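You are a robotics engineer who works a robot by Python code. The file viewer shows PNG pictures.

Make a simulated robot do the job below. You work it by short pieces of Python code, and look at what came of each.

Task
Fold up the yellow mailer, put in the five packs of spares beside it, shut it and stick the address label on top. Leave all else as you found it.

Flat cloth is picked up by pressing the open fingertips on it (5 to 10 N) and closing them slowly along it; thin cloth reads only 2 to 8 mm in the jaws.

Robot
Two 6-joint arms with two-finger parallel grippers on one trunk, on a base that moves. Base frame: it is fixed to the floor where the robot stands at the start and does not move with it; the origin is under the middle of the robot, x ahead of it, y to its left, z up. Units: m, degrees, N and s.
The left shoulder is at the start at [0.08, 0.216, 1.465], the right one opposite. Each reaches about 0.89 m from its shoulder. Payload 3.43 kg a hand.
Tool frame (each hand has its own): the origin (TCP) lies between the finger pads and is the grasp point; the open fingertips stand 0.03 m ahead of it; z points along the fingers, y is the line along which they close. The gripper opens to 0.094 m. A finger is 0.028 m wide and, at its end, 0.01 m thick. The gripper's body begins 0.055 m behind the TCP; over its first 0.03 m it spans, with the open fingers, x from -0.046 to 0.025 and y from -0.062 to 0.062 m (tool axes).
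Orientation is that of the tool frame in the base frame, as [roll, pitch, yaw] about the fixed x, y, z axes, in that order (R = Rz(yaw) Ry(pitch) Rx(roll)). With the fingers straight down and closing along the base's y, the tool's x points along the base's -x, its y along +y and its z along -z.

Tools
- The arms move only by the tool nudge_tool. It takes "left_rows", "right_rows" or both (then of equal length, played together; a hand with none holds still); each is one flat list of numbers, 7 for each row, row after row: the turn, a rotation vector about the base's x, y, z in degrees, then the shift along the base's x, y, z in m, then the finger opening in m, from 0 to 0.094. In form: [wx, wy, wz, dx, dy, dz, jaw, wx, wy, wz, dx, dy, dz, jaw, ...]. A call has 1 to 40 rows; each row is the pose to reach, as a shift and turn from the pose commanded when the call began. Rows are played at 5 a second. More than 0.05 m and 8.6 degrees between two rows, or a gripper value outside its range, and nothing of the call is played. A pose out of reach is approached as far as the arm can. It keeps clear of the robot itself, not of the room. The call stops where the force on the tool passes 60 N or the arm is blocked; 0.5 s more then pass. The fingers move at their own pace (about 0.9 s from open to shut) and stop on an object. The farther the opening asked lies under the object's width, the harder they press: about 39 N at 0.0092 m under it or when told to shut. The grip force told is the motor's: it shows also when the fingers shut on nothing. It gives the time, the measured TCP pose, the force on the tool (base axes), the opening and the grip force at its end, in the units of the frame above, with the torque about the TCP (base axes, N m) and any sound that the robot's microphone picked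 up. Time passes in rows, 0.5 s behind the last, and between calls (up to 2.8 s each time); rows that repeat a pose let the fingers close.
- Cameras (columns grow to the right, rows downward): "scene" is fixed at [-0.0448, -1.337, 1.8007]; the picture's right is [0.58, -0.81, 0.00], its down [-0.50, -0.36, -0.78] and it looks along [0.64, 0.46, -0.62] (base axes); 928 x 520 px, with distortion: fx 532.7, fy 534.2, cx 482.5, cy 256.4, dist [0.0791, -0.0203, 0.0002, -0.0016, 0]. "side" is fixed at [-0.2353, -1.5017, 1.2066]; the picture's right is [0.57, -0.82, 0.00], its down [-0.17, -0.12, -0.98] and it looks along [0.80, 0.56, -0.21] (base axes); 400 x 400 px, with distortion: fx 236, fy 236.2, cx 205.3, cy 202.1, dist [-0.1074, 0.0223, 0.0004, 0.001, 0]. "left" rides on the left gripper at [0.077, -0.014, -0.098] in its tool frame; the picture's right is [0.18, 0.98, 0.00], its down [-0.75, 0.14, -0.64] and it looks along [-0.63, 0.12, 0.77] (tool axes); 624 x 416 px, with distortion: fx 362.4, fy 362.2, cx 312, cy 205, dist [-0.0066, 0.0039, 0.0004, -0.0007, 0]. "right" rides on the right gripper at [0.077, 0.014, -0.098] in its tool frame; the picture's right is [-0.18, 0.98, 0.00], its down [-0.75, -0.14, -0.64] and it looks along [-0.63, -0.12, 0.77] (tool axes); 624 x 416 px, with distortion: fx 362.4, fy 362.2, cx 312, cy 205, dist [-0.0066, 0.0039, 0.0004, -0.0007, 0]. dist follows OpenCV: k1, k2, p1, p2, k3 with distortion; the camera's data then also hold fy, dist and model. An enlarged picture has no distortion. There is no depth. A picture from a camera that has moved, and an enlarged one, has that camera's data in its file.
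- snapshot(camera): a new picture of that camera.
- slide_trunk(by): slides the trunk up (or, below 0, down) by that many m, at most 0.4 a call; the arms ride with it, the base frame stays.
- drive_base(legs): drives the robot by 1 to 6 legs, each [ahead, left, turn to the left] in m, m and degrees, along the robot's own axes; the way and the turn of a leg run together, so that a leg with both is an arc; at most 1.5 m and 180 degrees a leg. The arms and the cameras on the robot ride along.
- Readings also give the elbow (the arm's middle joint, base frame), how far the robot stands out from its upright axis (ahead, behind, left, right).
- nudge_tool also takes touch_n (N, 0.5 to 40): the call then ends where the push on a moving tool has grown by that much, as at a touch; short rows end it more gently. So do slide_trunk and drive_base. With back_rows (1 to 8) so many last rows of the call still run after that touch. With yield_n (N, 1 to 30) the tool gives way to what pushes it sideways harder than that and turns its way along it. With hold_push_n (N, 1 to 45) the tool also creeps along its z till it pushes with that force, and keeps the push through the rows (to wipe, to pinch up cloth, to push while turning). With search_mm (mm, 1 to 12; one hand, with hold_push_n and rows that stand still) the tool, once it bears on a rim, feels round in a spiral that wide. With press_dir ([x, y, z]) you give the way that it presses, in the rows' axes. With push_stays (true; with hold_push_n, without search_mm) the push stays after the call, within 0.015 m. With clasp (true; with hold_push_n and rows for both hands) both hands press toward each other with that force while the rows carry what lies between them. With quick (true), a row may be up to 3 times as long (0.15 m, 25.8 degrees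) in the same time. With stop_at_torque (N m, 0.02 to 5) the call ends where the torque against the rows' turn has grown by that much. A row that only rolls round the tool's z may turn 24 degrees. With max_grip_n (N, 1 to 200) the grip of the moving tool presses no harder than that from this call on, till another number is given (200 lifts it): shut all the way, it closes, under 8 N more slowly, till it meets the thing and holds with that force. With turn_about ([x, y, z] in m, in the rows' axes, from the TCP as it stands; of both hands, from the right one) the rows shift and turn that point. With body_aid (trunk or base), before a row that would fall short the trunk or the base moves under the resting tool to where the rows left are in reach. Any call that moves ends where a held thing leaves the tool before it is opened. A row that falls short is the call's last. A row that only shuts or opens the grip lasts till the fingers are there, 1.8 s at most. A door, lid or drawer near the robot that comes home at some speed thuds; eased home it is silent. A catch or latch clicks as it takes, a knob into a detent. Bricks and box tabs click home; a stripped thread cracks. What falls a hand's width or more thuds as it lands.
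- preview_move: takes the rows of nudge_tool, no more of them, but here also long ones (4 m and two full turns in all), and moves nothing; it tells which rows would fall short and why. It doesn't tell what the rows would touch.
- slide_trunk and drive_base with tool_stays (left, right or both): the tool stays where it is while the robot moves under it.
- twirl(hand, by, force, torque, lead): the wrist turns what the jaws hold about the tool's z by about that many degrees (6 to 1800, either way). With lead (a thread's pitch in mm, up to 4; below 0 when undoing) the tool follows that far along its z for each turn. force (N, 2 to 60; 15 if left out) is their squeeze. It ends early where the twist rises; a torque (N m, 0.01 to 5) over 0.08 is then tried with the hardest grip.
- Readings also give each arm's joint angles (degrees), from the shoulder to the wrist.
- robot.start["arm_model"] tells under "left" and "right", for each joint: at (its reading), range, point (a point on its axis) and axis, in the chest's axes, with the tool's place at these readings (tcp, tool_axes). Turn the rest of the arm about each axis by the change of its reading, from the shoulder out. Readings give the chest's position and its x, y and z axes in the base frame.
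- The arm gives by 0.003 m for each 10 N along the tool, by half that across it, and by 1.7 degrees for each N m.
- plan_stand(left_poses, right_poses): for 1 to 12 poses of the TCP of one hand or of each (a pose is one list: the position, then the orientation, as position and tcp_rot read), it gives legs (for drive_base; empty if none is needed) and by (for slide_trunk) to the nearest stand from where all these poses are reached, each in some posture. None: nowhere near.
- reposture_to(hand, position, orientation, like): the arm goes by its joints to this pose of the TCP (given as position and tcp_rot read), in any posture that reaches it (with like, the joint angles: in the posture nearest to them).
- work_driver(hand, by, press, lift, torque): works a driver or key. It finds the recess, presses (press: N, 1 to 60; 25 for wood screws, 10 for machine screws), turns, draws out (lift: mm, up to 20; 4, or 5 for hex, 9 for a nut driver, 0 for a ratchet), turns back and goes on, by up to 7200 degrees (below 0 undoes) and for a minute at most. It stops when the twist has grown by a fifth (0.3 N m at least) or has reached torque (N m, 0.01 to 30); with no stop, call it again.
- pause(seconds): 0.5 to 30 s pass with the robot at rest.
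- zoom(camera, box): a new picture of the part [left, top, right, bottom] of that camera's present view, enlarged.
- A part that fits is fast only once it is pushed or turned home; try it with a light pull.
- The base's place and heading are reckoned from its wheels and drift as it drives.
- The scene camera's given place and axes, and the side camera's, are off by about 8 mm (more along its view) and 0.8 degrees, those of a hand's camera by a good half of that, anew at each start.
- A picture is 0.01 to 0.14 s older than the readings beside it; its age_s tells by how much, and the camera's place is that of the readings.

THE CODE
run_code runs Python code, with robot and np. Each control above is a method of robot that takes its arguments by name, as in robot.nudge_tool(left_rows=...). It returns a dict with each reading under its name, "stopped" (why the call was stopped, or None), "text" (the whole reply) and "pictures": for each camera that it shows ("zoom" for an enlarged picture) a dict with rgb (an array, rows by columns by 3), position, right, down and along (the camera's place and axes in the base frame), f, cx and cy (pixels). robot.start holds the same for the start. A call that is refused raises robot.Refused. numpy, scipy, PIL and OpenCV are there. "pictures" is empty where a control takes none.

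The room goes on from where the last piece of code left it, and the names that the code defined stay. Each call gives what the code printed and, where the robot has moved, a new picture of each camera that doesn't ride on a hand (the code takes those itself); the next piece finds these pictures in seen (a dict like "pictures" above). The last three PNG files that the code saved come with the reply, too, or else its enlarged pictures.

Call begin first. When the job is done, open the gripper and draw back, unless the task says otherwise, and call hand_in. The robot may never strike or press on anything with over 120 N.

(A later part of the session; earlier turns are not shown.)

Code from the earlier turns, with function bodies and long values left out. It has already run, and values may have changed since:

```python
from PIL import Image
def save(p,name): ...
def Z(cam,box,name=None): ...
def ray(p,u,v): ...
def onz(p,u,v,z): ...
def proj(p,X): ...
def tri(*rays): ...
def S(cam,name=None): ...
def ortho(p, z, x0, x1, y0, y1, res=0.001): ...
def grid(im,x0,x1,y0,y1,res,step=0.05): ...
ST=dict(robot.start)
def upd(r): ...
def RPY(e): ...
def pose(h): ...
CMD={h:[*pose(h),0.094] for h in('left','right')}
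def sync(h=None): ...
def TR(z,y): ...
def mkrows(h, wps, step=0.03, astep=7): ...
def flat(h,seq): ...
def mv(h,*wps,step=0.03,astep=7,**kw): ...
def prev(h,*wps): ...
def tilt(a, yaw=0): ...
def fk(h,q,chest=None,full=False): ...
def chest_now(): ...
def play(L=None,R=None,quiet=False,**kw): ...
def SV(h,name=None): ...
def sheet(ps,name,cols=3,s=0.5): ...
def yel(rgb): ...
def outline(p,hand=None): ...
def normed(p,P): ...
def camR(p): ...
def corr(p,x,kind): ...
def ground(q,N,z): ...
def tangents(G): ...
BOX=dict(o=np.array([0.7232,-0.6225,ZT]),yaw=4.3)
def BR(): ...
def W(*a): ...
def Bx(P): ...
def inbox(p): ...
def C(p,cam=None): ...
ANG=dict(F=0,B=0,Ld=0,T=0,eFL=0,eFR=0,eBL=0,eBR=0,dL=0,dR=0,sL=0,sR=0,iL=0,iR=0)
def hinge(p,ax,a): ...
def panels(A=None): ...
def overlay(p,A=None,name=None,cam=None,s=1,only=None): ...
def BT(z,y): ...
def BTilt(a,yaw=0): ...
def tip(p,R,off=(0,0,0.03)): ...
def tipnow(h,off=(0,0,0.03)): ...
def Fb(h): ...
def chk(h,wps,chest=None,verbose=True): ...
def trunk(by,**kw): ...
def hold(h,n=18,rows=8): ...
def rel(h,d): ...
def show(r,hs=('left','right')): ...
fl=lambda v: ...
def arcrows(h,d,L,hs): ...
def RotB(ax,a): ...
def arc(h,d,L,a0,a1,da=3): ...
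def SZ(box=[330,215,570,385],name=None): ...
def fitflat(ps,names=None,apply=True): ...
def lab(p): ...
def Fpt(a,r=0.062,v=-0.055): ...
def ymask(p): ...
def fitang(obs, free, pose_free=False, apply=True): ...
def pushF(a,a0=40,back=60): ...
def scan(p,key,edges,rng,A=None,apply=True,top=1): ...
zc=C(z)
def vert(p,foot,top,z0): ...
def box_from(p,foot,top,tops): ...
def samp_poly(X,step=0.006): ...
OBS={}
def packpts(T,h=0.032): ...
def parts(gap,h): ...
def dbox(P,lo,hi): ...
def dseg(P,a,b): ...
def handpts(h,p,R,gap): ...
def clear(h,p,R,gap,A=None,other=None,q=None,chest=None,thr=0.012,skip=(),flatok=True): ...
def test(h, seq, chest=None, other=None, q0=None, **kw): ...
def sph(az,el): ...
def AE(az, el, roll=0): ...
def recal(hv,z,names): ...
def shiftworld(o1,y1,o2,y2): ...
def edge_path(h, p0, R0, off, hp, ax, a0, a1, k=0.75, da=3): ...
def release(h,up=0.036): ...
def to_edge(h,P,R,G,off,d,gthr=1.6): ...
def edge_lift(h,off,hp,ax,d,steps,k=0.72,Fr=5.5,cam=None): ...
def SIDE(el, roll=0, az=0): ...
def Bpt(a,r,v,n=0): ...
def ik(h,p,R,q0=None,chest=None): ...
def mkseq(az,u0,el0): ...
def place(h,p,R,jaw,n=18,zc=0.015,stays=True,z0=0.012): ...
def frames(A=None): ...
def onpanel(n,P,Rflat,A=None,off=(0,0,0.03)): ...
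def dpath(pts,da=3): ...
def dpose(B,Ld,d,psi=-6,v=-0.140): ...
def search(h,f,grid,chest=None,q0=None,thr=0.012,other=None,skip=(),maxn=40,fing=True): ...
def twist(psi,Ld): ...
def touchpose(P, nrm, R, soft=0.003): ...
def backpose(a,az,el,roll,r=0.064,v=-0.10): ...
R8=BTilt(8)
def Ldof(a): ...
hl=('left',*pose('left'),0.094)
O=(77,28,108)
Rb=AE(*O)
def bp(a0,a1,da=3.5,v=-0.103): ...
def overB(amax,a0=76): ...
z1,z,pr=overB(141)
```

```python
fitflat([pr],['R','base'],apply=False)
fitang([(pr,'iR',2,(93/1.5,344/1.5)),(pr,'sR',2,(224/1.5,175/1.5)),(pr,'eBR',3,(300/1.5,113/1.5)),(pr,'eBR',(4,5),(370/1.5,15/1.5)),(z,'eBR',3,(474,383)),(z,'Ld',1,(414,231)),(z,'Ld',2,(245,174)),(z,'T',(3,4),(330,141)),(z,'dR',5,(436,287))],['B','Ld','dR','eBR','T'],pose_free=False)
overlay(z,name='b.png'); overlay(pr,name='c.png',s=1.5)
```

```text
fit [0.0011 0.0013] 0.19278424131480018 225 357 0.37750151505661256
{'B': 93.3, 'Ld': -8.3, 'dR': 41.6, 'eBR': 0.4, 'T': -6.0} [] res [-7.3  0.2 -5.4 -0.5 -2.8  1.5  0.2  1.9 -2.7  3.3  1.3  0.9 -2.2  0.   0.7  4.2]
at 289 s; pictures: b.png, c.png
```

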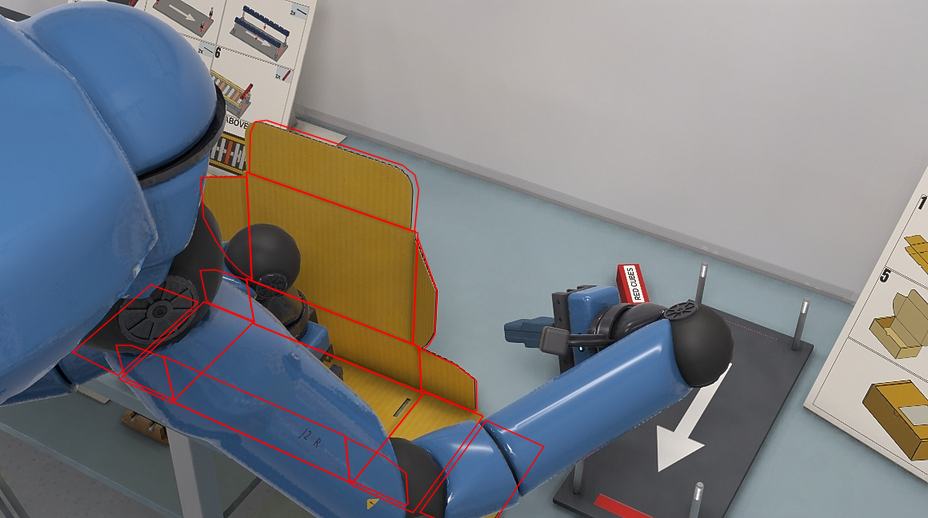

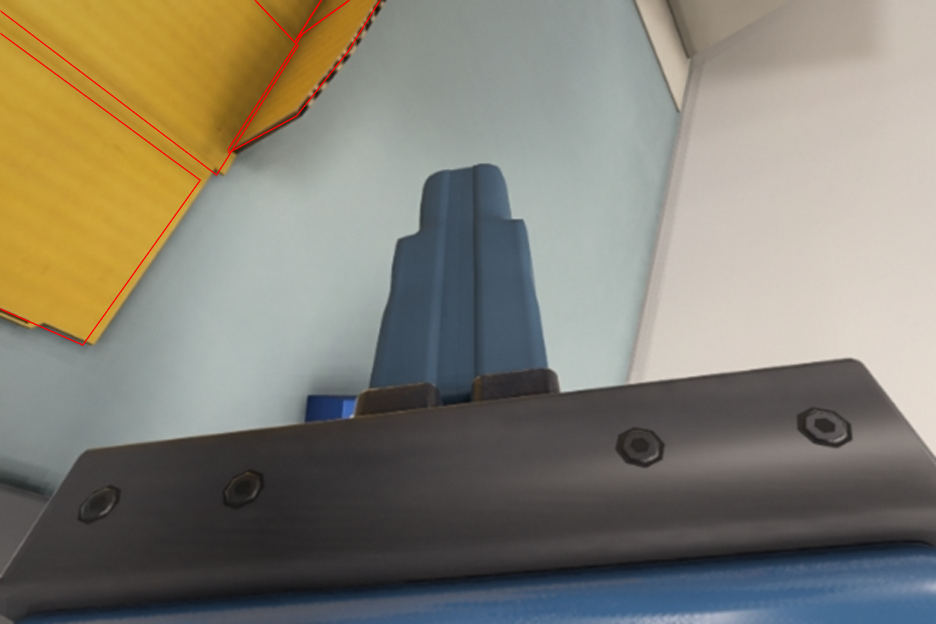

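```python
BOX['o']=W(0.0015,0.0013,0); ANG.update(B=94,Ld=-9)
release('left')
mv('left',(tip([-0.012,0.03,0.025],R8),R8,None),quiet=True)
Rq=AE(50,55,40)
print(chk('right',[(tip([0.03,-0.24,0.14],Rq),Rq,0)]))
mv('right',(tip([0.03,-0.24,0.14],Rq),Rq,0),quiet=True)
r=upd(robot.slide_trunk(by=0.16,tool_stays='both')); sync(); show(r); print(r['chest position'])
place('left',[-0.012,0.03],BTilt(5),0.094,n=25,z0=0.014)
z=SZ([380,150,600,380]); pr=SV('right'); overlay(z,name='b.png'); overlay(pr,name='c.png',s=1.5)
hl=('left',*pose('left'),0.094)
def tw(d,psi=65,B=None,Ld=None):
    A=dict(B=ANG['B'] if B is None else B,Ld=ANG['Ld'] if Ld is None else Ld,dR=d); p,R=onpanel('dR',[0.248,-0.149,0.0015],SIDE(0,0,psi),A); return p,R,0.003,A
test('right',[tw(d,65,92,Ld) for d,Ld in((41,-7),(10,-3),(-15,0),(-28,0))],other=hl,skip=('dR',),q0=[10,20,0,100,20,-100,-60])
```

```text
right ok [  25.    6.    0.  120.   38. -113.  -20.]
True
L tip [-0.0117  0.0297  0.0244] rot [179.9, 8.1, -172.5] F [-0.4  0.5 -0.2] gap 0.0938 g 0.0 q [-34   3   0  80  -5 -77  39]
R tip [ 0.0314 -0.2415  0.1405] rot [155.8, 25.9, -168.4] F [ 0.2 -0.2 -0.1] gap 0.0 g 30.2 q [ 25   0   0  98  34 -90 -36]
[0.2271, -0.6444, 1.4925]
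L tip [-0.013   0.0308  0.0043] rot [180.0, 5.1, -172.6] F [ 0.3 -0.2  1.6] gap 0.0938 g 0.3 q [-33   6   0  73  -3 -75  37]
  > stopped in row 7 (left hand): touch
L tip [-0.013   0.0308  0.0039] rot [180.0, 5.1, -172.6] F [ 0.7  4.7 25.2] gap 0.0938 g 0.2 q [-33   6   0  72  -3 -75  37]
[ 0.056 -0.139  0.175] q [  2   5 103  20 -97 -50]  []
[ 0.068 -0.148  0.174] q [   6   12   92   26 -103  -83]  []
[ 0.08  -0.148  0.174] q [   5   19   82   24 -108 -108]  []
[ 0.088 -0.144  0.174] q [   3   24   75   22 -110 -119]  []
at 302 s; pictures: scene, side, b.png, c.png
```

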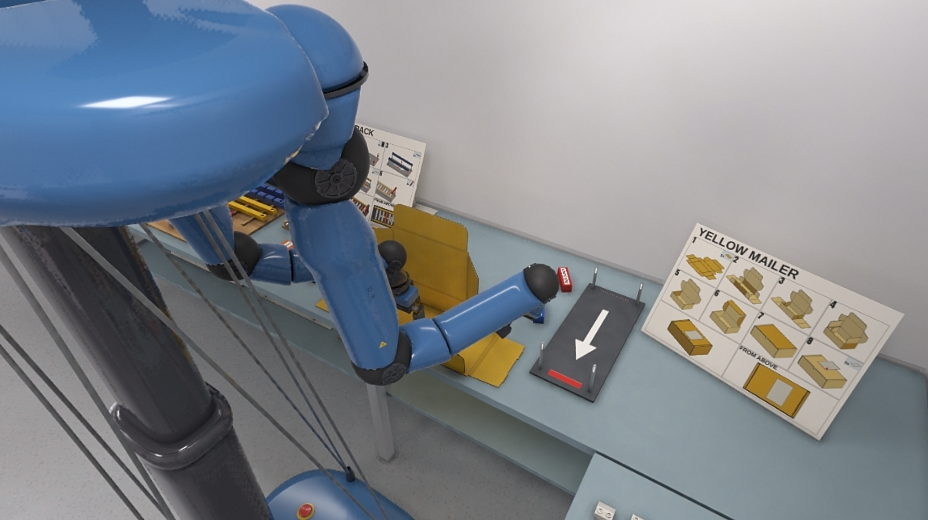

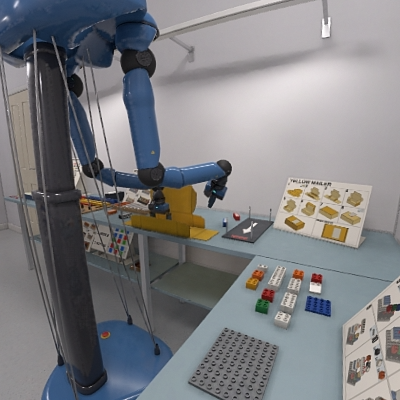

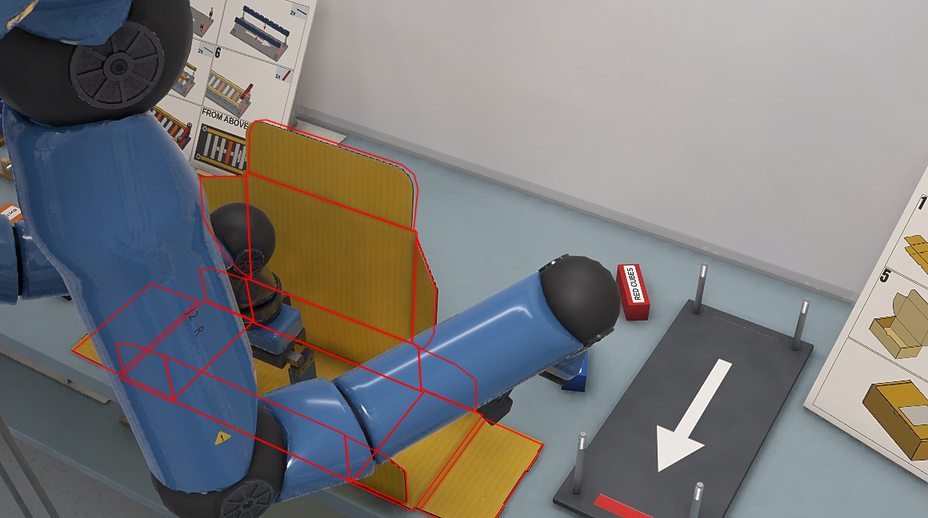

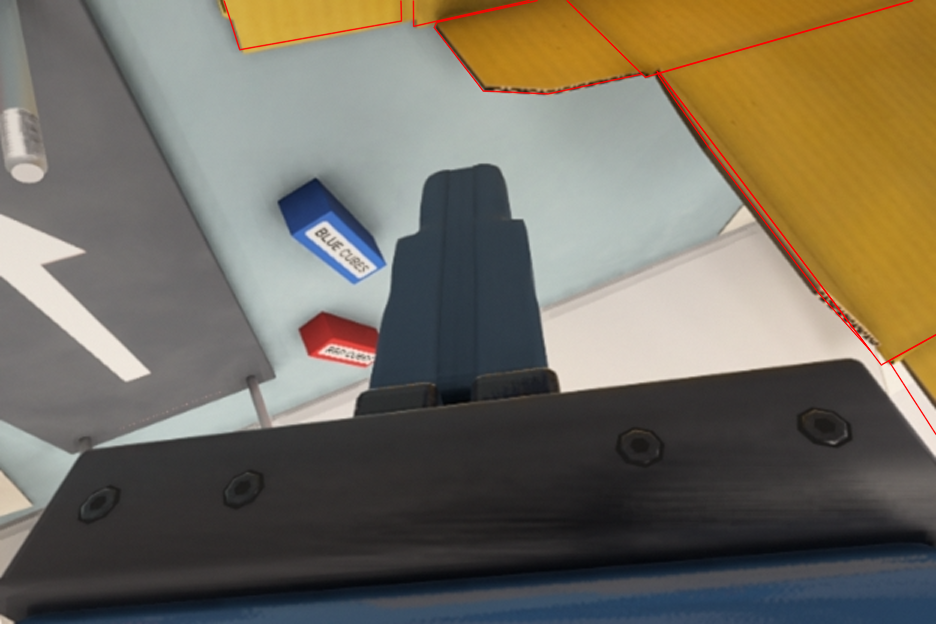

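```python
test('right',[tw(d,65,94,Ld) for d,Ld in((41,-9),(-26,-6))],other=hl,skip=('dR',),q0=[10,20,0,100,20,-100,-60])
p,R,_,_=tw(41)
w=[(tip([0.02,-0.22,0.24],R),R,0.04),(p-R.apply([0,0,0.06]),R,0.04),(p,R,0.04)]
if chk('right',w):
    mv('right',*w[:2],quiet=True); mv('right',w[2],step=0.012)
    p0=SV('right')
    mv('right',(None,None,0.0,6))
    w=[(*tw(d,65,94,-9+3*(41-d)/67)[:2],0.0,1) for d in np.linspace(41,-26,18)[1:]]
    r=mv('right',*w,(None,None,None,2)); print(r['right_moment'])
    p1=SV('right'); z1=SZ([380,150,600,380])
    mv('right',(None,None,0.03,4),*[(*tw(d,65,94,-7)[:2],0.04,1) for d in np.linspace(-26,0,6)[1:]],quiet=True)
    p,R=CMD['right'][:2]; mv('right',(p-R.apply([0,0,0.055]),R,0.04),(None,None,None,2))
    pr=SV('right'); z=SZ([380,150,600,380]); ANG['dR']=0
    sheet([p0,p1],'a.png',2,0.9); overlay(z,name='b.png'); overlay(pr,name='c.png',s=1.5)
```

```text
[ 0.054 -0.139  0.175] q [  2   4 103  20 -97 -50]  []
[ 0.091 -0.145  0.173] q [   3   26   70   22 -111 -117]  []
right ok [  2.   4.   0. 103.  20. -97. -50.]
R tip [ 0.053  -0.1391  0.1777] rot [176.0, 21.8, -125.0] F [-0.5 -0.3 -0.4] gap 0.0398 g 0.0 q [  2   4   0 104  20 -97 -50]
R tip [ 0.0517 -0.1386  0.1772] rot [176.3, 21.7, -124.8] F [-0.4  0.9  0.2] gap 0.0064 g 39.0 q [  2   4   0 104  20 -97 -50]
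R tip [ 0.0896 -0.1446  0.1756] rot [177.9, 26.2, -57.8] F [-1.4  2.2  2.7] gap 0.0063 g 39.6 q [   3   26    0   70   23 -112 -116]
[0.23, 0.14, -0.09]
R tip [ 0.08   -0.1735  0.2224] rot [177.0, 25.0, -83.8] F [ 0.2 -0.4  0.2] gap 0.0402 g 0.0 q [   8   20    0   90   26 -115  -91]
at 316 s; pictures: scene, side, a.png, b.png, c.png
```

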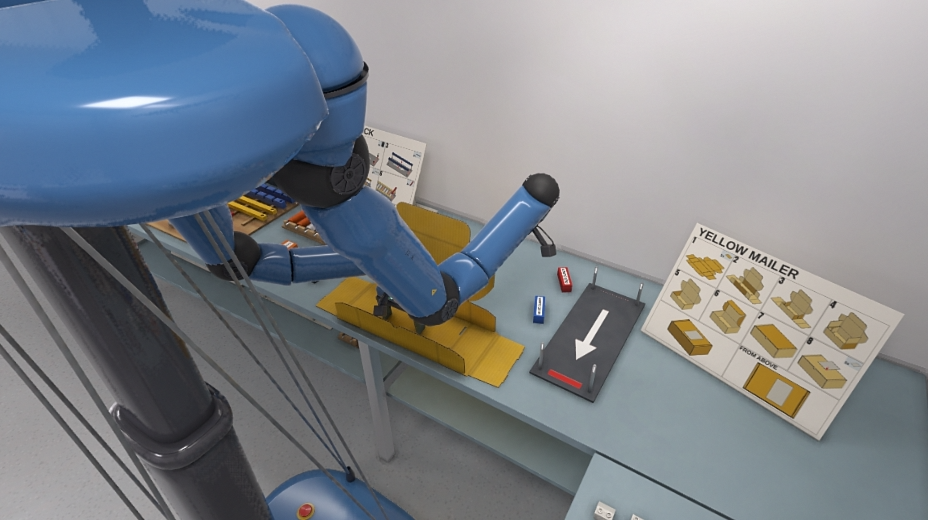

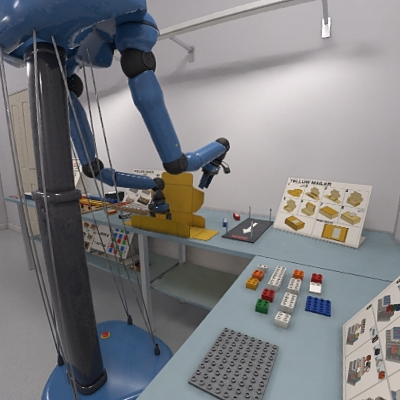

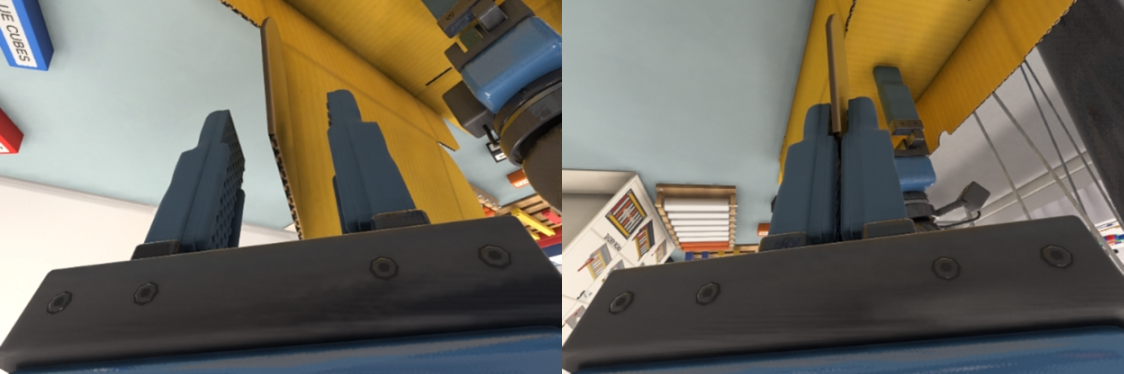

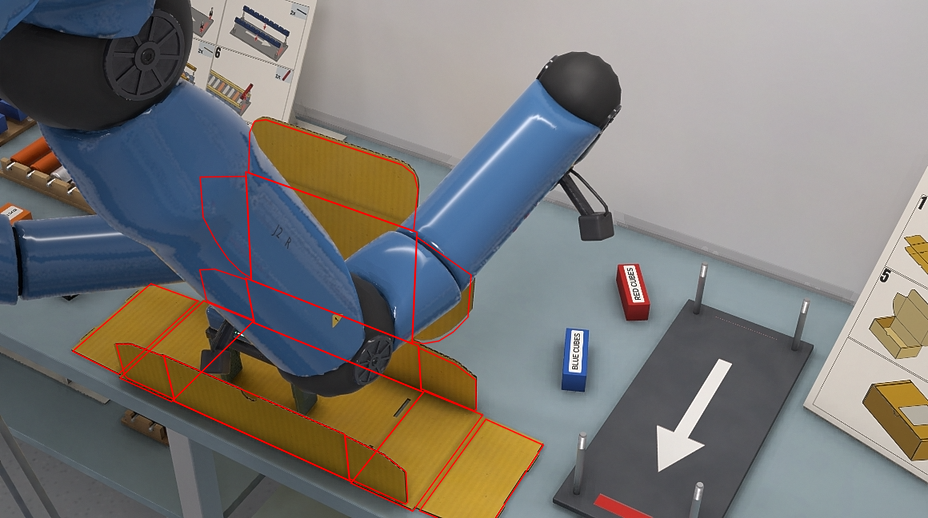

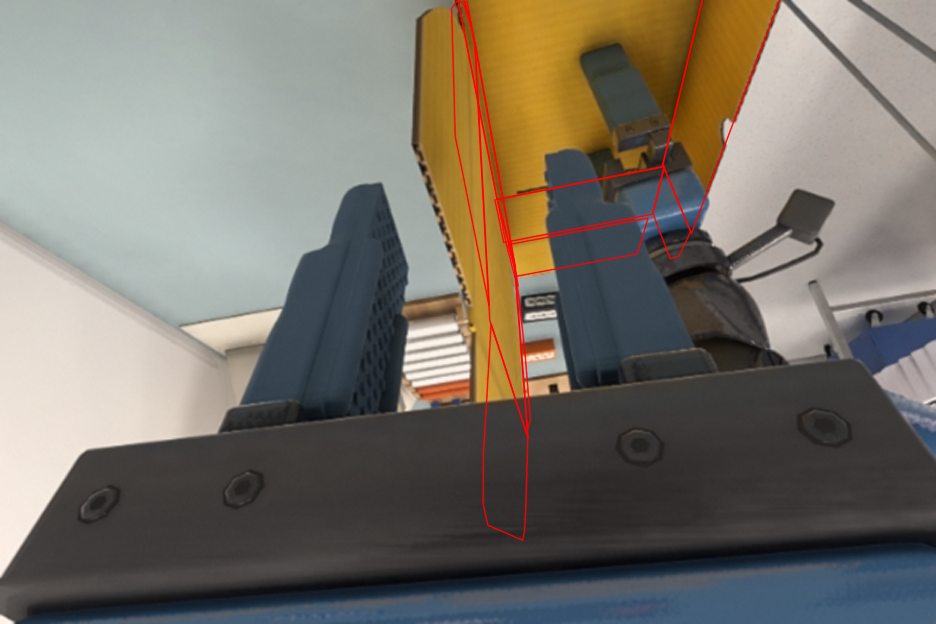

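```python
ANG['dR']=-7
sync('right')
Rp=AE(45,45,45)
def inpose(a,r=0.06,v=-0.10):
    n=[np.sin(np.radians(a)),0,-np.cos(np.radians(a))]; return touchpose(Bpt(a,r,v,-0.0015),n,Rp),Rp
p,R=CMD['right'][:2]
w=[(p+BR().apply([0,-0.04,-0.01]),R,0.04),(tip([0.06,-0.235,0.19],R),R,0.0),(tip([0.02,-0.22,0.15],Rp),Rp,0),(tip([0.03,-0.14,0.09],Rp),Rp,0),(*inpose(108),0)]
seq=mkrows('right',w,0.04,20)
test('right',[(a,b,0.04) for a,b,c in seq]+[(*inpose(86),0,dict(B=86))],other=hl,thr=0.015)
```

```text
[ 0.08  -0.194  0.217] q [  11   20   88   26 -115  -94]  []
[ 0.08  -0.214  0.212] q [  13   21   86   26 -115  -97]  []
[ 0.06  -0.235  0.19 ] q [  16   18   86   25 -114 -102]  []
[ 0.051 -0.23   0.182] q [  19   15   88   31 -110  -87]  []
[ 0.043 -0.226  0.174] q [  22   10   91   36 -105  -73]  []
[ 0.036 -0.223  0.166] q [ 25   5  94  40 -99 -59]  []
[ 0.028 -0.221  0.158] q [ 27  -1  97  43 -92 -46]  []
[ 0.02 -0.22  0.15] q [ 27  -6 101  44 -84 -32]  []
[ 0.023 -0.193  0.13 ] q [ 23  -8  98  43 -78 -31]  []
[ 0.027 -0.167  0.11 ] q [ 18  -9  96  43 -72 -30]  []
[ 0.03 -0.14  0.09] q [ 13  -9  92  43 -66 -29]  []
[ 0.037 -0.119  0.07 ] q [  9  -8  88  43 -60 -28]  []
[ 0.044 -0.098  0.051] q [  4  -6  82  44 -55 -28]  ['eFR/cam 14']
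[ 0.065 -0.093  0.057] q [  3  -3  81  43 -54 -25]  ['B/fing 2', 'eFR/cam 9']
at 316 s; pictures: none, as the robot has not moved
```

```python
Rp=AE(50,45,60)
w=[(p+BR().apply([0,-0.04,-0.015]),R,0.04),(tip([0.06,-0.235,0.185],R),R,0.0),(tip([0.02,-0.22,0.15],Rp),Rp,0),(tip([0.03,-0.14,0.09],Rp),Rp,0),(*inpose(108),0)]
r=mv('right',*w)
r=mv('right',(*inpose(85),0),(None,None,None,2),step=0.004)
r=mv('right',(*inpose(108),0),(tip([0.03,-0.14,0.09],Rp),Rp,0),quiet=True)
Rv=AE(100,60,0)
w=[(tip([0.03,-0.20,0.12],Rp),Rp,0),(tip([0.06,-0.25,0.11],Rv),Rv,0),(None,None,None,2)]
test('right',[(a,b,0.0) for a,b,c in mkrows('right',w,0.06,25)],other=hl,thr=0.02)
```

```text
R tip [ 0.0406 -0.0992  0.0496] rot [138.7, 20.7, 169.6] F [ 0.7  0.  -0.1] gap 0.0 g 29.9 q [  6  -5   0  80  46 -59 -19]
R tip [ 0.0659 -0.0936  0.0584] rot [138.8, 20.7, 169.6] F [ 0.1  1.  -0.2] gap 0.0 g 29.7 q [  4  -2   0  79  45 -59 -16]
[ 0.03  -0.17   0.105] q [ 19  -6  92  44 -75 -20]  []
[ 0.03 -0.2   0.12] q [ 24  -4  93  44 -81 -22]  []
[ 0.036 -0.208  0.119] q [ 25   2  86  45 -88 -43]  []
[ 0.042 -0.216  0.117] q [ 25   9  79  43 -95 -63]  []
[ 0.047 -0.226  0.115] q [ 24  14  72  38 -99 -83]  []
[ 0.053 -0.238  0.113] q [  22   19   67   32 -102 -102]  []
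[ 0.06 -0.25  0.11] q [  19   23   63   25 -102 -121]  []
[ 0.06 -0.25  0.11] q [  19   23   63   25 -102 -121]  []
[ 0.06 -0.25  0.11] q [  19   23   63   25 -102 -121]  []
at 324 s; pictures: scene, side
```

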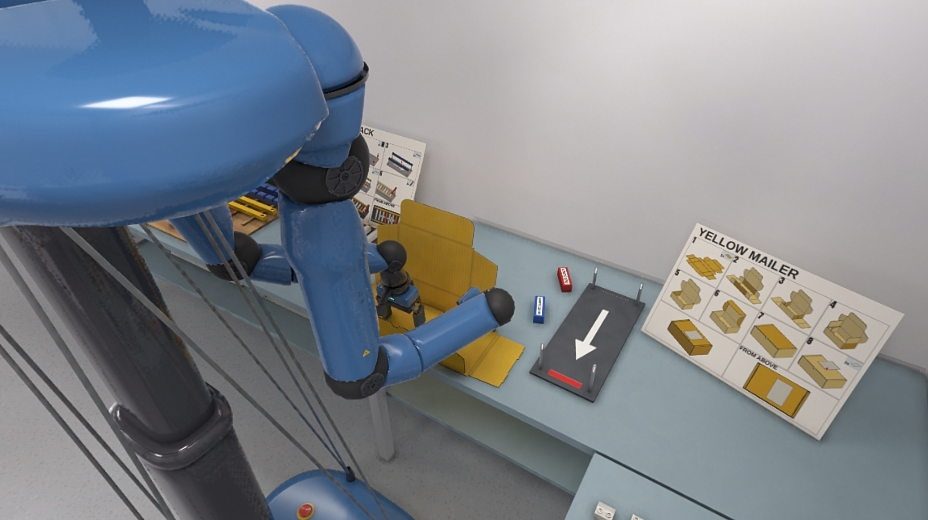

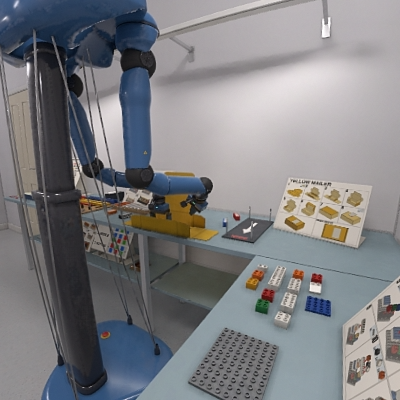

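```python
RLK=AE(90,72,0)
w=[(tip([0.02,-0.20,0.12],Rp),Rp,0),(tip([0.0,-0.235,0.11],RLK),RLK,0),(None,None,None,2)]
test('right',[(a,b,0.0) for a,b,c in mkrows('right',w,0.06,35)][-4:],other=hl,thr=0.02)
r=mv('right',*w)
pr=SV('right'); z=SZ([330,190,570,400]); ANG['B']=88
overlay(z,name='b.png'); overlay(pr,name='c.png',s=1.5)
```

```text
[ 0.005 -0.22   0.113] q [  21    5   89   29 -100  -79]  []
[-0.    -0.235  0.11 ] q [  16    5   91   17 -102 -107]  []
[-0.    -0.235  0.11 ] q [  16    5   91   17 -102 -107]  []
[-0.    -0.235  0.11 ] q [  16    5   91   17 -102 -107]  []
R tip [-0.0018 -0.2331  0.1115] rot [179.8, 17.9, -82.8] F [0.1 0.5 0.7] gap 0.0 g 29.8 q [  16    5    0   91   17 -102 -107]
at 328 s; pictures: scene, side, b.png, c.png
```

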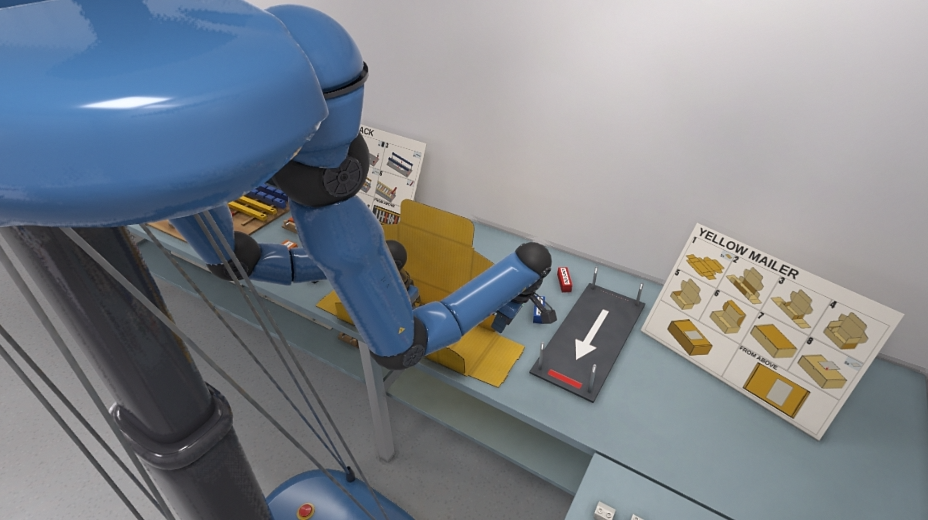

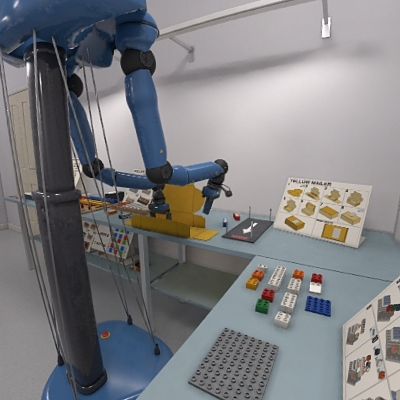

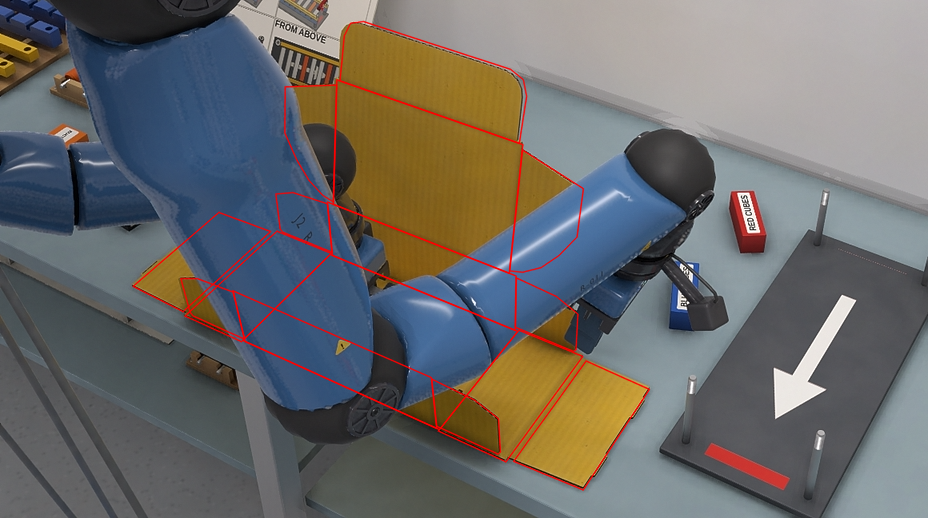

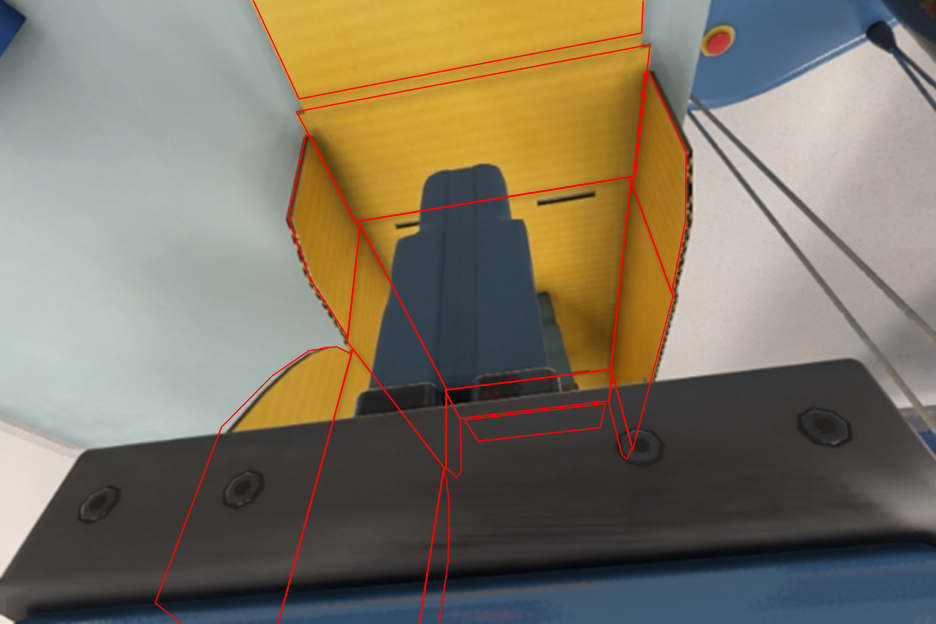

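```python
ANG.update(B=88,F=86.5,Ld=-9,T=-3,eBR=0)
def earpose(n,a,R,w=0.052,zc=0.02,A=None):
    s=1 if n[2]=='L' else -1; fb=1 if n[1]=='B' else -1
    T=frames({**(A or {}),n:a})[n]; P=(T@np.array([fb*(0.076+zc),s*(0.118+w),0.0,1]))[:3]; nr=T[:3,2]
    return touchpose(P,nr,R),R
def wof(a): return np.interp(a,[0,80,135],[0.055,0.045,0.06])
Re=AE(78,48,90)
for n in('eBR','eFR'):
    print(n); test('right',[(*earpose(n,a,Re,wof(a)),0,{n:a,**({'eBR':90} if n=='eFR' else {})}) for a in(-20,0,30,60,90,110,132)],other=hl,thr=0.012,q0=[15,10,0,80,45,-90,0])
```

```text
eBR
[ 0.113 -0.165  0.027] q [ 14  33  24  45 -69 -28]  ['eBR/fing -8', 'dR/body 2']
[ 0.093 -0.173  0.024] q [ 16  27  34  44 -74 -25]  ['eBR/fing -4']
[ 0.066 -0.172  0.017] q [ 17  20  43  43 -76 -24]  ['eBR/fing 2']
[ 0.049 -0.154  0.016] q [ 15  15  51  43 -77 -21]  ['eBR/fing 3', 'dR/body 9']
[ 0.038 -0.13   0.016] q [ 13  12  56  43 -77 -18]  ['eBR/fing 4', 'dR/body 12']
[ 0.017 -0.108  0.016] q [ 10   7  63  44 -76 -15]  ['eBR/fing 3']
[ 0.017 -0.084  0.016] q [  7   6  64  44 -74 -13]  ['eBR/fing 3']
eFR
[-0.111 -0.164  0.022] q [ 29 -10  82  39 -90 -27]  ['eFR/fing -4']
[-0.094 -0.175  0.017] q [ 29  -6  78  39 -89 -28]  ['eFR/fing 2']
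[-0.068 -0.168  0.016] q [ 25  -3  74  40 -87 -25]  ['eFR/fing 3']
[-0.051 -0.148  0.017] q [ 21  -2  73  41 -84 -22]  ['eFR/fing 3']
[-0.021 -0.13   0.017] q [ 16   1  69  42 -81 -18]  ['eFR/fing 3']
[-0.015 -0.112  0.018] q [ 12   1  69  43 -78 -16]  ['eFR/fing 3']
[-0.02  -0.09   0.018] q [  9   0  71  43 -76 -13]  ['eFR/fing 2']
at 328 s; pictures: none, as the robot has not moved
```

```python
def earpath(n,a0,a1,R,da=5):
    return [(*earpose(n,a,R,wof(a)),0,1) for a in np.linspace(a0,a1,int(np.ceil(abs(a1-a0)/da))+1)[1:]]
sync('right')
w=[(tip([0.04,-0.24,0.09],Re),Re,0),(tip([0.10,-0.222,0.04],Re),Re,0),(tip([0.106,-0.21,0.027],Re),Re,0),(tip([0.106,-0.172,0.027],Re),Re,0)]
test('right',[(a,b,0.0) for a,b,c in mkrows('right',w,0.04,25)],other=hl,thr=0.012)
r=mv('right',*w[:2],quiet=True); r=mv('right',*w[2:],step=0.012)
r=mv('right',(*earpose('eBR',0,Re,0.055),0,3),*earpath('eBR',0,60,Re))
p0=SV('right')
r=mv('right',*earpath('eBR',60,128,Re),(None,None,None,2))
p1=SV('right')
r=mv('right',*earpath('eBR',128,85,Re,7),(tip([0.03,-0.165,0.03],Re),Re,0),(None,None,None,2))
pr=SV('right'); ANG['eBR']=86
sheet([overlay(p0,dict(eBR=60)),overlay(p1,dict(eBR=128))],'a.png',2,1.0); overlay(pr,name='c.png',s=1.5)
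```

```text
[ 0.005 -0.234  0.107] q [  18    9   85   21 -104  -89]  []
[ 0.012 -0.235  0.103] q [  20   12   78   26 -103  -72]  []
[ 0.021 -0.236  0.099] q [  23   13   73   31 -102  -54]  []
[ 0.03  -0.238  0.094] q [ 25  15  69  35 -99 -37]  []
[ 0.04 -0.24  0.09] q [ 27  15  66  40 -95 -20]  ['posts/body 7']
[ 0.06  -0.234  0.073] q [ 25  19  57  40 -90 -21]  ['posts/body -4']
[ 0.08  -0.228  0.057] q [ 23  24  46  41 -84 -24]  ['posts/body2 1']
[ 0.1   -0.222  0.04 ] q [ 21  32  28  42 -76 -29]  []
[ 0.106 -0.21   0.027] q [ 19  38  12  45 -68 -35] FAIL 0.002 []
[ 0.106 -0.172  0.027] q [ 15  30  28  44 -71 -27]  ['dR/body 9']
R tip [ 0.1054 -0.2122  0.0302] rot [138.0, 0.0, 175.3] F [0.8 0.4 0.6] gap 0.0 g 29.9 q [ 20  38   0  13  45 -69 -35]
  > right hand out of reach, approached as far as the arm can: row 2 (row 2: the arm is stretched; short by 0.004 m and 0.0 degrees)
R tip [ 0.0481 -0.1546  0.0162] rot [138.1, 0.0, 175.3] F [-0.5 -2.3  0. ] gap 0.0 g 29.8 q [ 15  15   0  51  43 -77 -21]
R tip [ 0.0147 -0.0899  0.0164] rot [138.1, 0.1, 175.3] F [ 0.3 -0.9  0.3] gap 0.0 g 29.5 q [  7   6   0  64  44 -74 -13]
R tip [ 0.0287 -0.1658  0.0278] rot [138.1, 0.1, 175.3] F [-0.1 -0.1 -0.4] gap 0.0 g 29.8 q [ 18  11   0  60  42 -82 -20]
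at 342 s; pictures: scene, side, a.png, c.png
```

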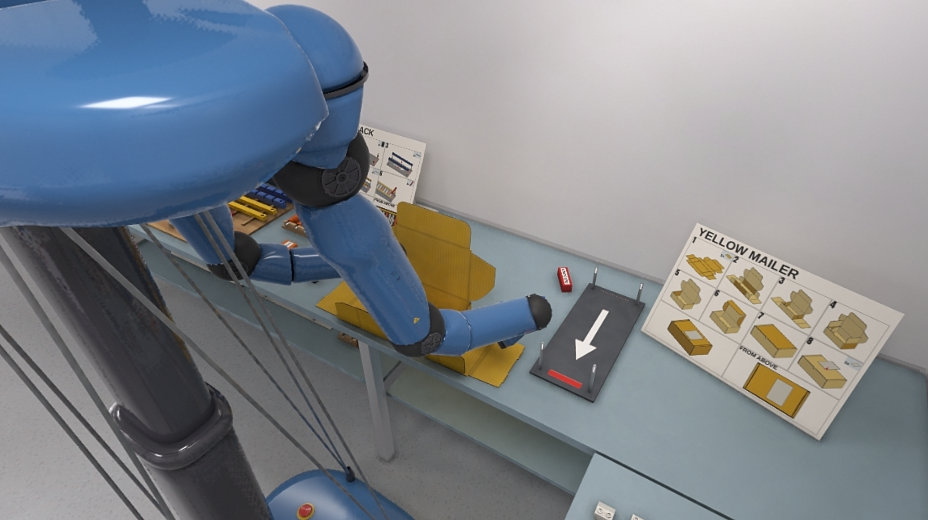

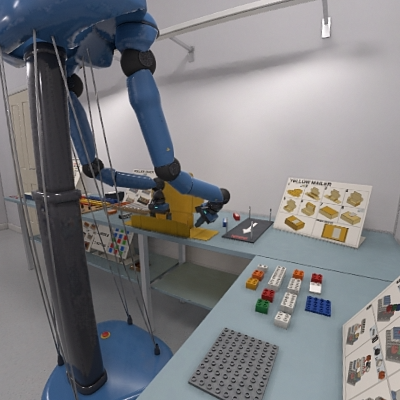

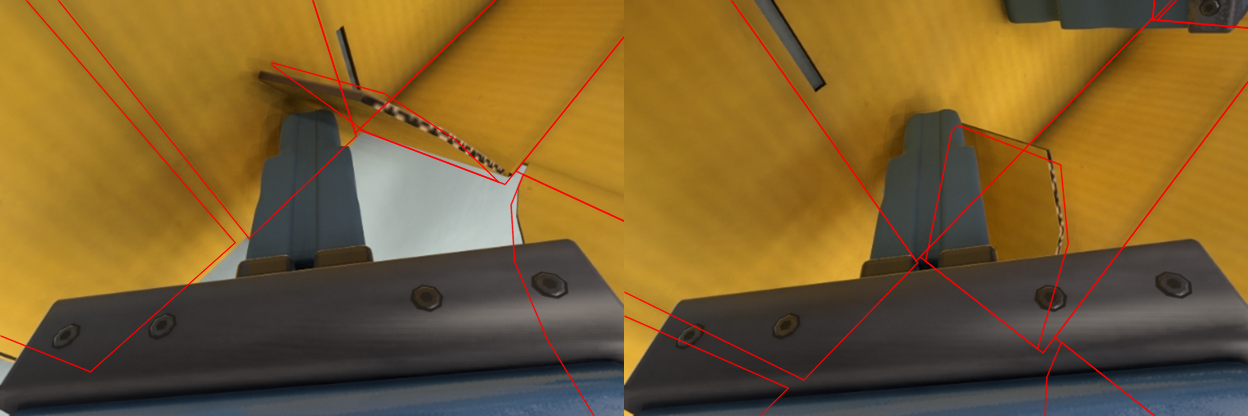

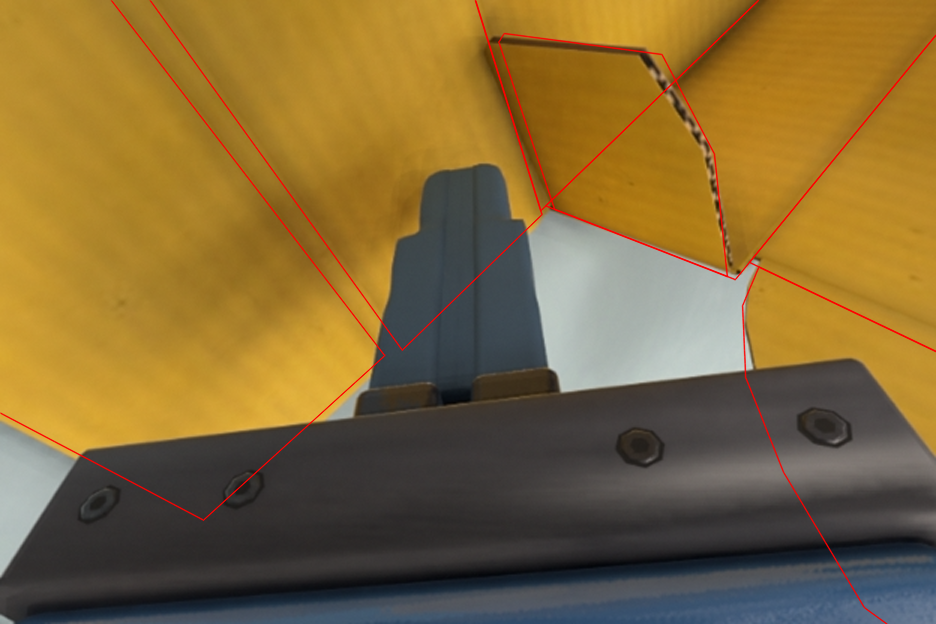

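```python
zp=SZ([500,250,660,410]); 
a=zc['rgb'].astype(int); b=zp['rgb'].astype(int)
Image.fromarray(np.stack([a[...,1],b[...,1],b[...,1]],-1).astype(np.uint8)).save('a.png')
fitang([(pr,'eBR',3,(645/1.5,50/1.5)),(pr,'eBR',2,(497/1.5,40/1.5)),(pr,'eBR',4,(708/1.5,152/1.5)),(pr,'eBR',5,(733/1.5,270/1.5))],['B','eBR'])
def guard(h,wps,A=None,other='auto',thr=0.008,skip=(),pan=0.0,chest=None,verbose=True):
    o={'left':'right','right':'left'}[h]
    if other=='auto': other=(o,*pose(o),ST[o+'_finger_gap'])
    q=np.array(ST[h+'_joint angles'],float); ok=True; seen_={}
    for k,(p,R,j) in enumerate(mkrows(h,[w[:3] for w in wps],0.02,10)):
        q,e=ik(h,p,R,q,chest)
        if e>1e-3 or q[3]<18: print('IK',k,Bx(p).round(3),q.round(),round(e,4)); return False
        for c in clear(h,p,R,j,A,other,q,chest,thr=thr,skip=skip):
            n,d=c.split(); d=int(d); seen_[n]=min(d,seen_.get(n,99))
            if n.split('/')[0] in OBS or n.startswith(('OTHER','table')): ok=False
            elif d<pan*1000: ok=False
    if seen_ and verbose: print('near',h,seen_,'OK' if ok else 'REFUSED')
    return ok
def smv(h,*wps,A=None,skip=(),pan=0.0,thr=0.008,**kw):
    if not guard(h,wps,A,skip=skip,pan=pan,thr=thr): raise RuntimeError('guard')
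    r=mv(h,*wps,**kw)
    if r['bad'] and 'touch_n' not in kw: raise RuntimeError('move ended early')
    return r
```

```text
{'B': 89.5, 'eBR': 84.2} [] res [ 1.8  1.8 -2.3 -2.4 -1.6 -1.4 -4.1  1.1]
at 342 s; pictures: a.png
```

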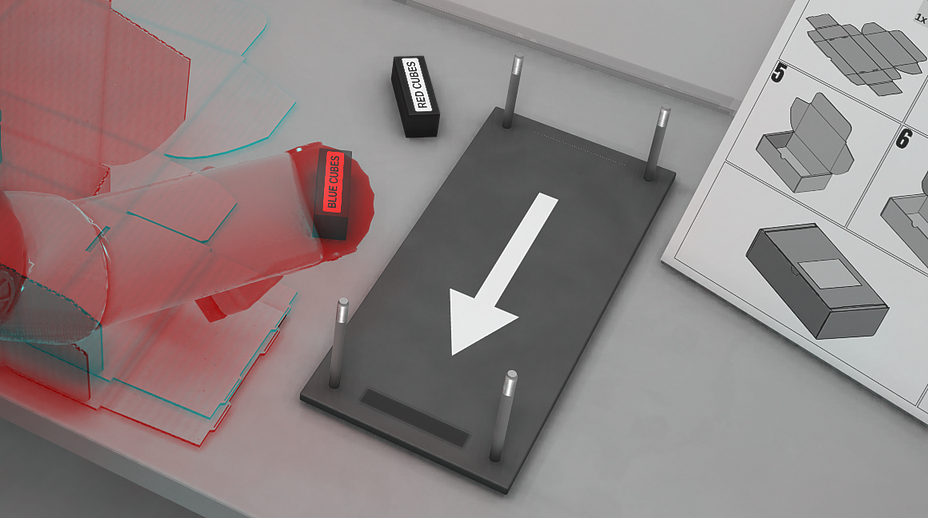

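```python
sync('right')
r=smv('right',(*earpose('eBR',80,Re,0.047),0),*earpath('eBR',80,132,Re),*earpath('eBR',132,88,Re,7),(tip([0.02,-0.16,0.025],Re),Re,0),skip=('eBR',))
ANG['eBR']=88; p0=SV('right')
# round the end of the front ear
w=[(tip([-0.03,-0.215,0.045],Re),Re,0),(tip([-0.10,-0.222,0.04],Re),Re,0),(tip([-0.108,-0.21,0.025],Re),Re,0),(tip([-0.108,-0.173,0.022],Re),Re,0)]
r=smv('right',*w,step=0.015)
r=smv('right',(*earpose('eFR',0,Re,0.055),0,3),*earpath('eFR',0,60,Re),skip=('eFR',))
p1=SV('right')
r=smv('right',*earpath('eFR',60,130,Re),(None,None,None,2),skip=('eFR',))
p2=SV('right')
r=smv('right',*earpath('eFR',130,88,Re,7),(tip([-0.02,-0.16,0.03],Re),Re,0),(None,None,None,2),skip=('eFR',))
pr=SV('right'); ANG['eFR']=87
sheet([overlay(p0),overlay(p1,dict(eFR=60)),overlay(p2,dict(eFR=130)),overlay(pr)],'a.png',2,1.0)
```

```text
near right {'dR/body': 6} OK
R tip [ 0.0194 -0.1623  0.027 ] rot [138.1, 0.1, 175.3] F [ 0.3 -0.4  0.3] gap 0.0 g 29.4 q [ 18   9   0  62  42 -82 -20]
near right {'posts/body2': 7} REFUSED
Traceback (most recent call last):
  File "code79", line 7, in <module>
    r=smv('right',*w,step=0.015)
  File "code78", line 20, in smv
    if not guard(h,wps,A,skip=skip,pan=pan,thr=thr): raise RuntimeError('guard')
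                                                     ^^^^^^^^^^^^^^^^^^^^^^^^^^^
RuntimeError: guard
at 347 s; pictures: scene, side
```

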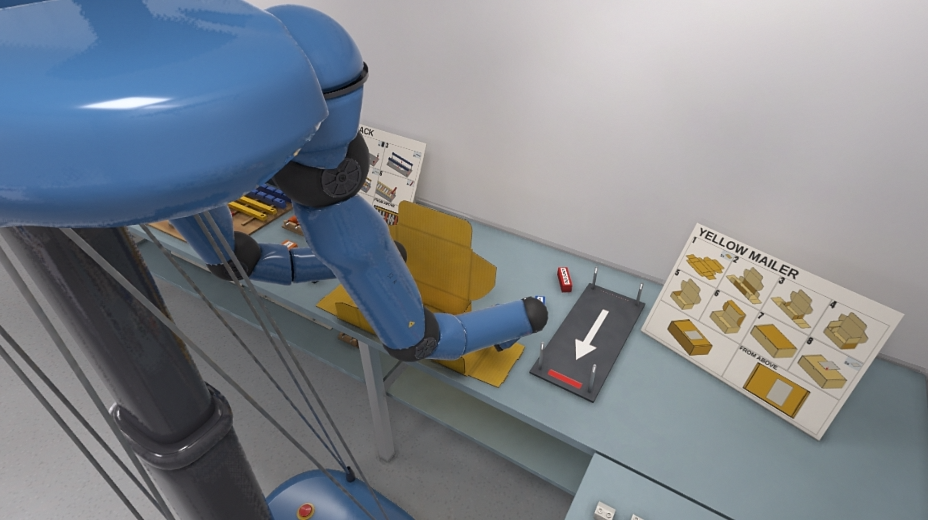

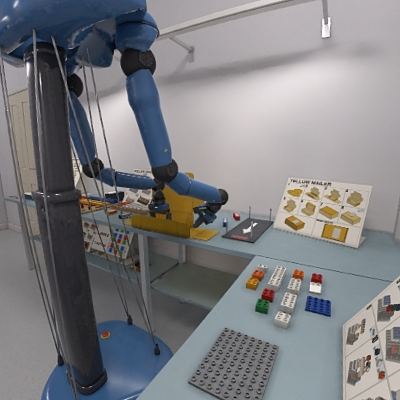

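```python
w=[(tip([0.0,-0.165,0.10],Re),Re,0),(tip([-0.108,-0.173,0.10],Re),Re,0),(tip([-0.110,-0.173,0.022],Re),Re,0)]
r=smv('right',*w,step=0.02)
r=smv('right',(*earpose('eFR',0,Re,0.055),0,3),*earpath('eFR',0,60,Re),skip=('eFR',))
p1=SV('right')
r=smv('right',*earpath('eFR',60,130,Re),(None,None,None,2),skip=('eFR',))
p2=SV('right')
r=smv('right',*earpath('eFR',130,88,Re,7),(tip([-0.02,-0.16,0.03],Re),Re,0),(None,None,None,2),skip=('eFR',))
pr=SV('right'); ANG['eFR']=87
sheet([overlay(p0),overlay(p1,dict(eFR=60)),overlay(p2,dict(eFR=130)),overlay(pr)],'a.png',2,1.0)
```

```text
R tip [-0.1077 -0.1728  0.024 ] rot [138.0, 0.1, 175.2] F [ 0.3 -0.  -0.3] gap 0.0 g 29.7 q [ 30  -9   0  81  38 -91 -28]
R tip [-0.0491 -0.1509  0.0189] rot [138.1, 0.1, 175.3] F [-0.1 -0.6 -0.1] gap 0.0 g 29.8 q [ 21  -2   0  74  41 -84 -21]
R tip [-0.018  -0.0924  0.0191] rot [138.1, 0.1, 175.4] F [-0.4 -1.   0.2] gap 0.0 g 29.6 q [  9   0   0  71  43 -77 -13]
R tip [-0.0192 -0.1603  0.0319] rot [138.0, 0.1, 175.3] F [-0.4 -0.3 -0.8] gap 0.0 g 29.2 q [ 20   2   0  71  41 -85 -20]
at 359 s; pictures: scene, side, a.png
```

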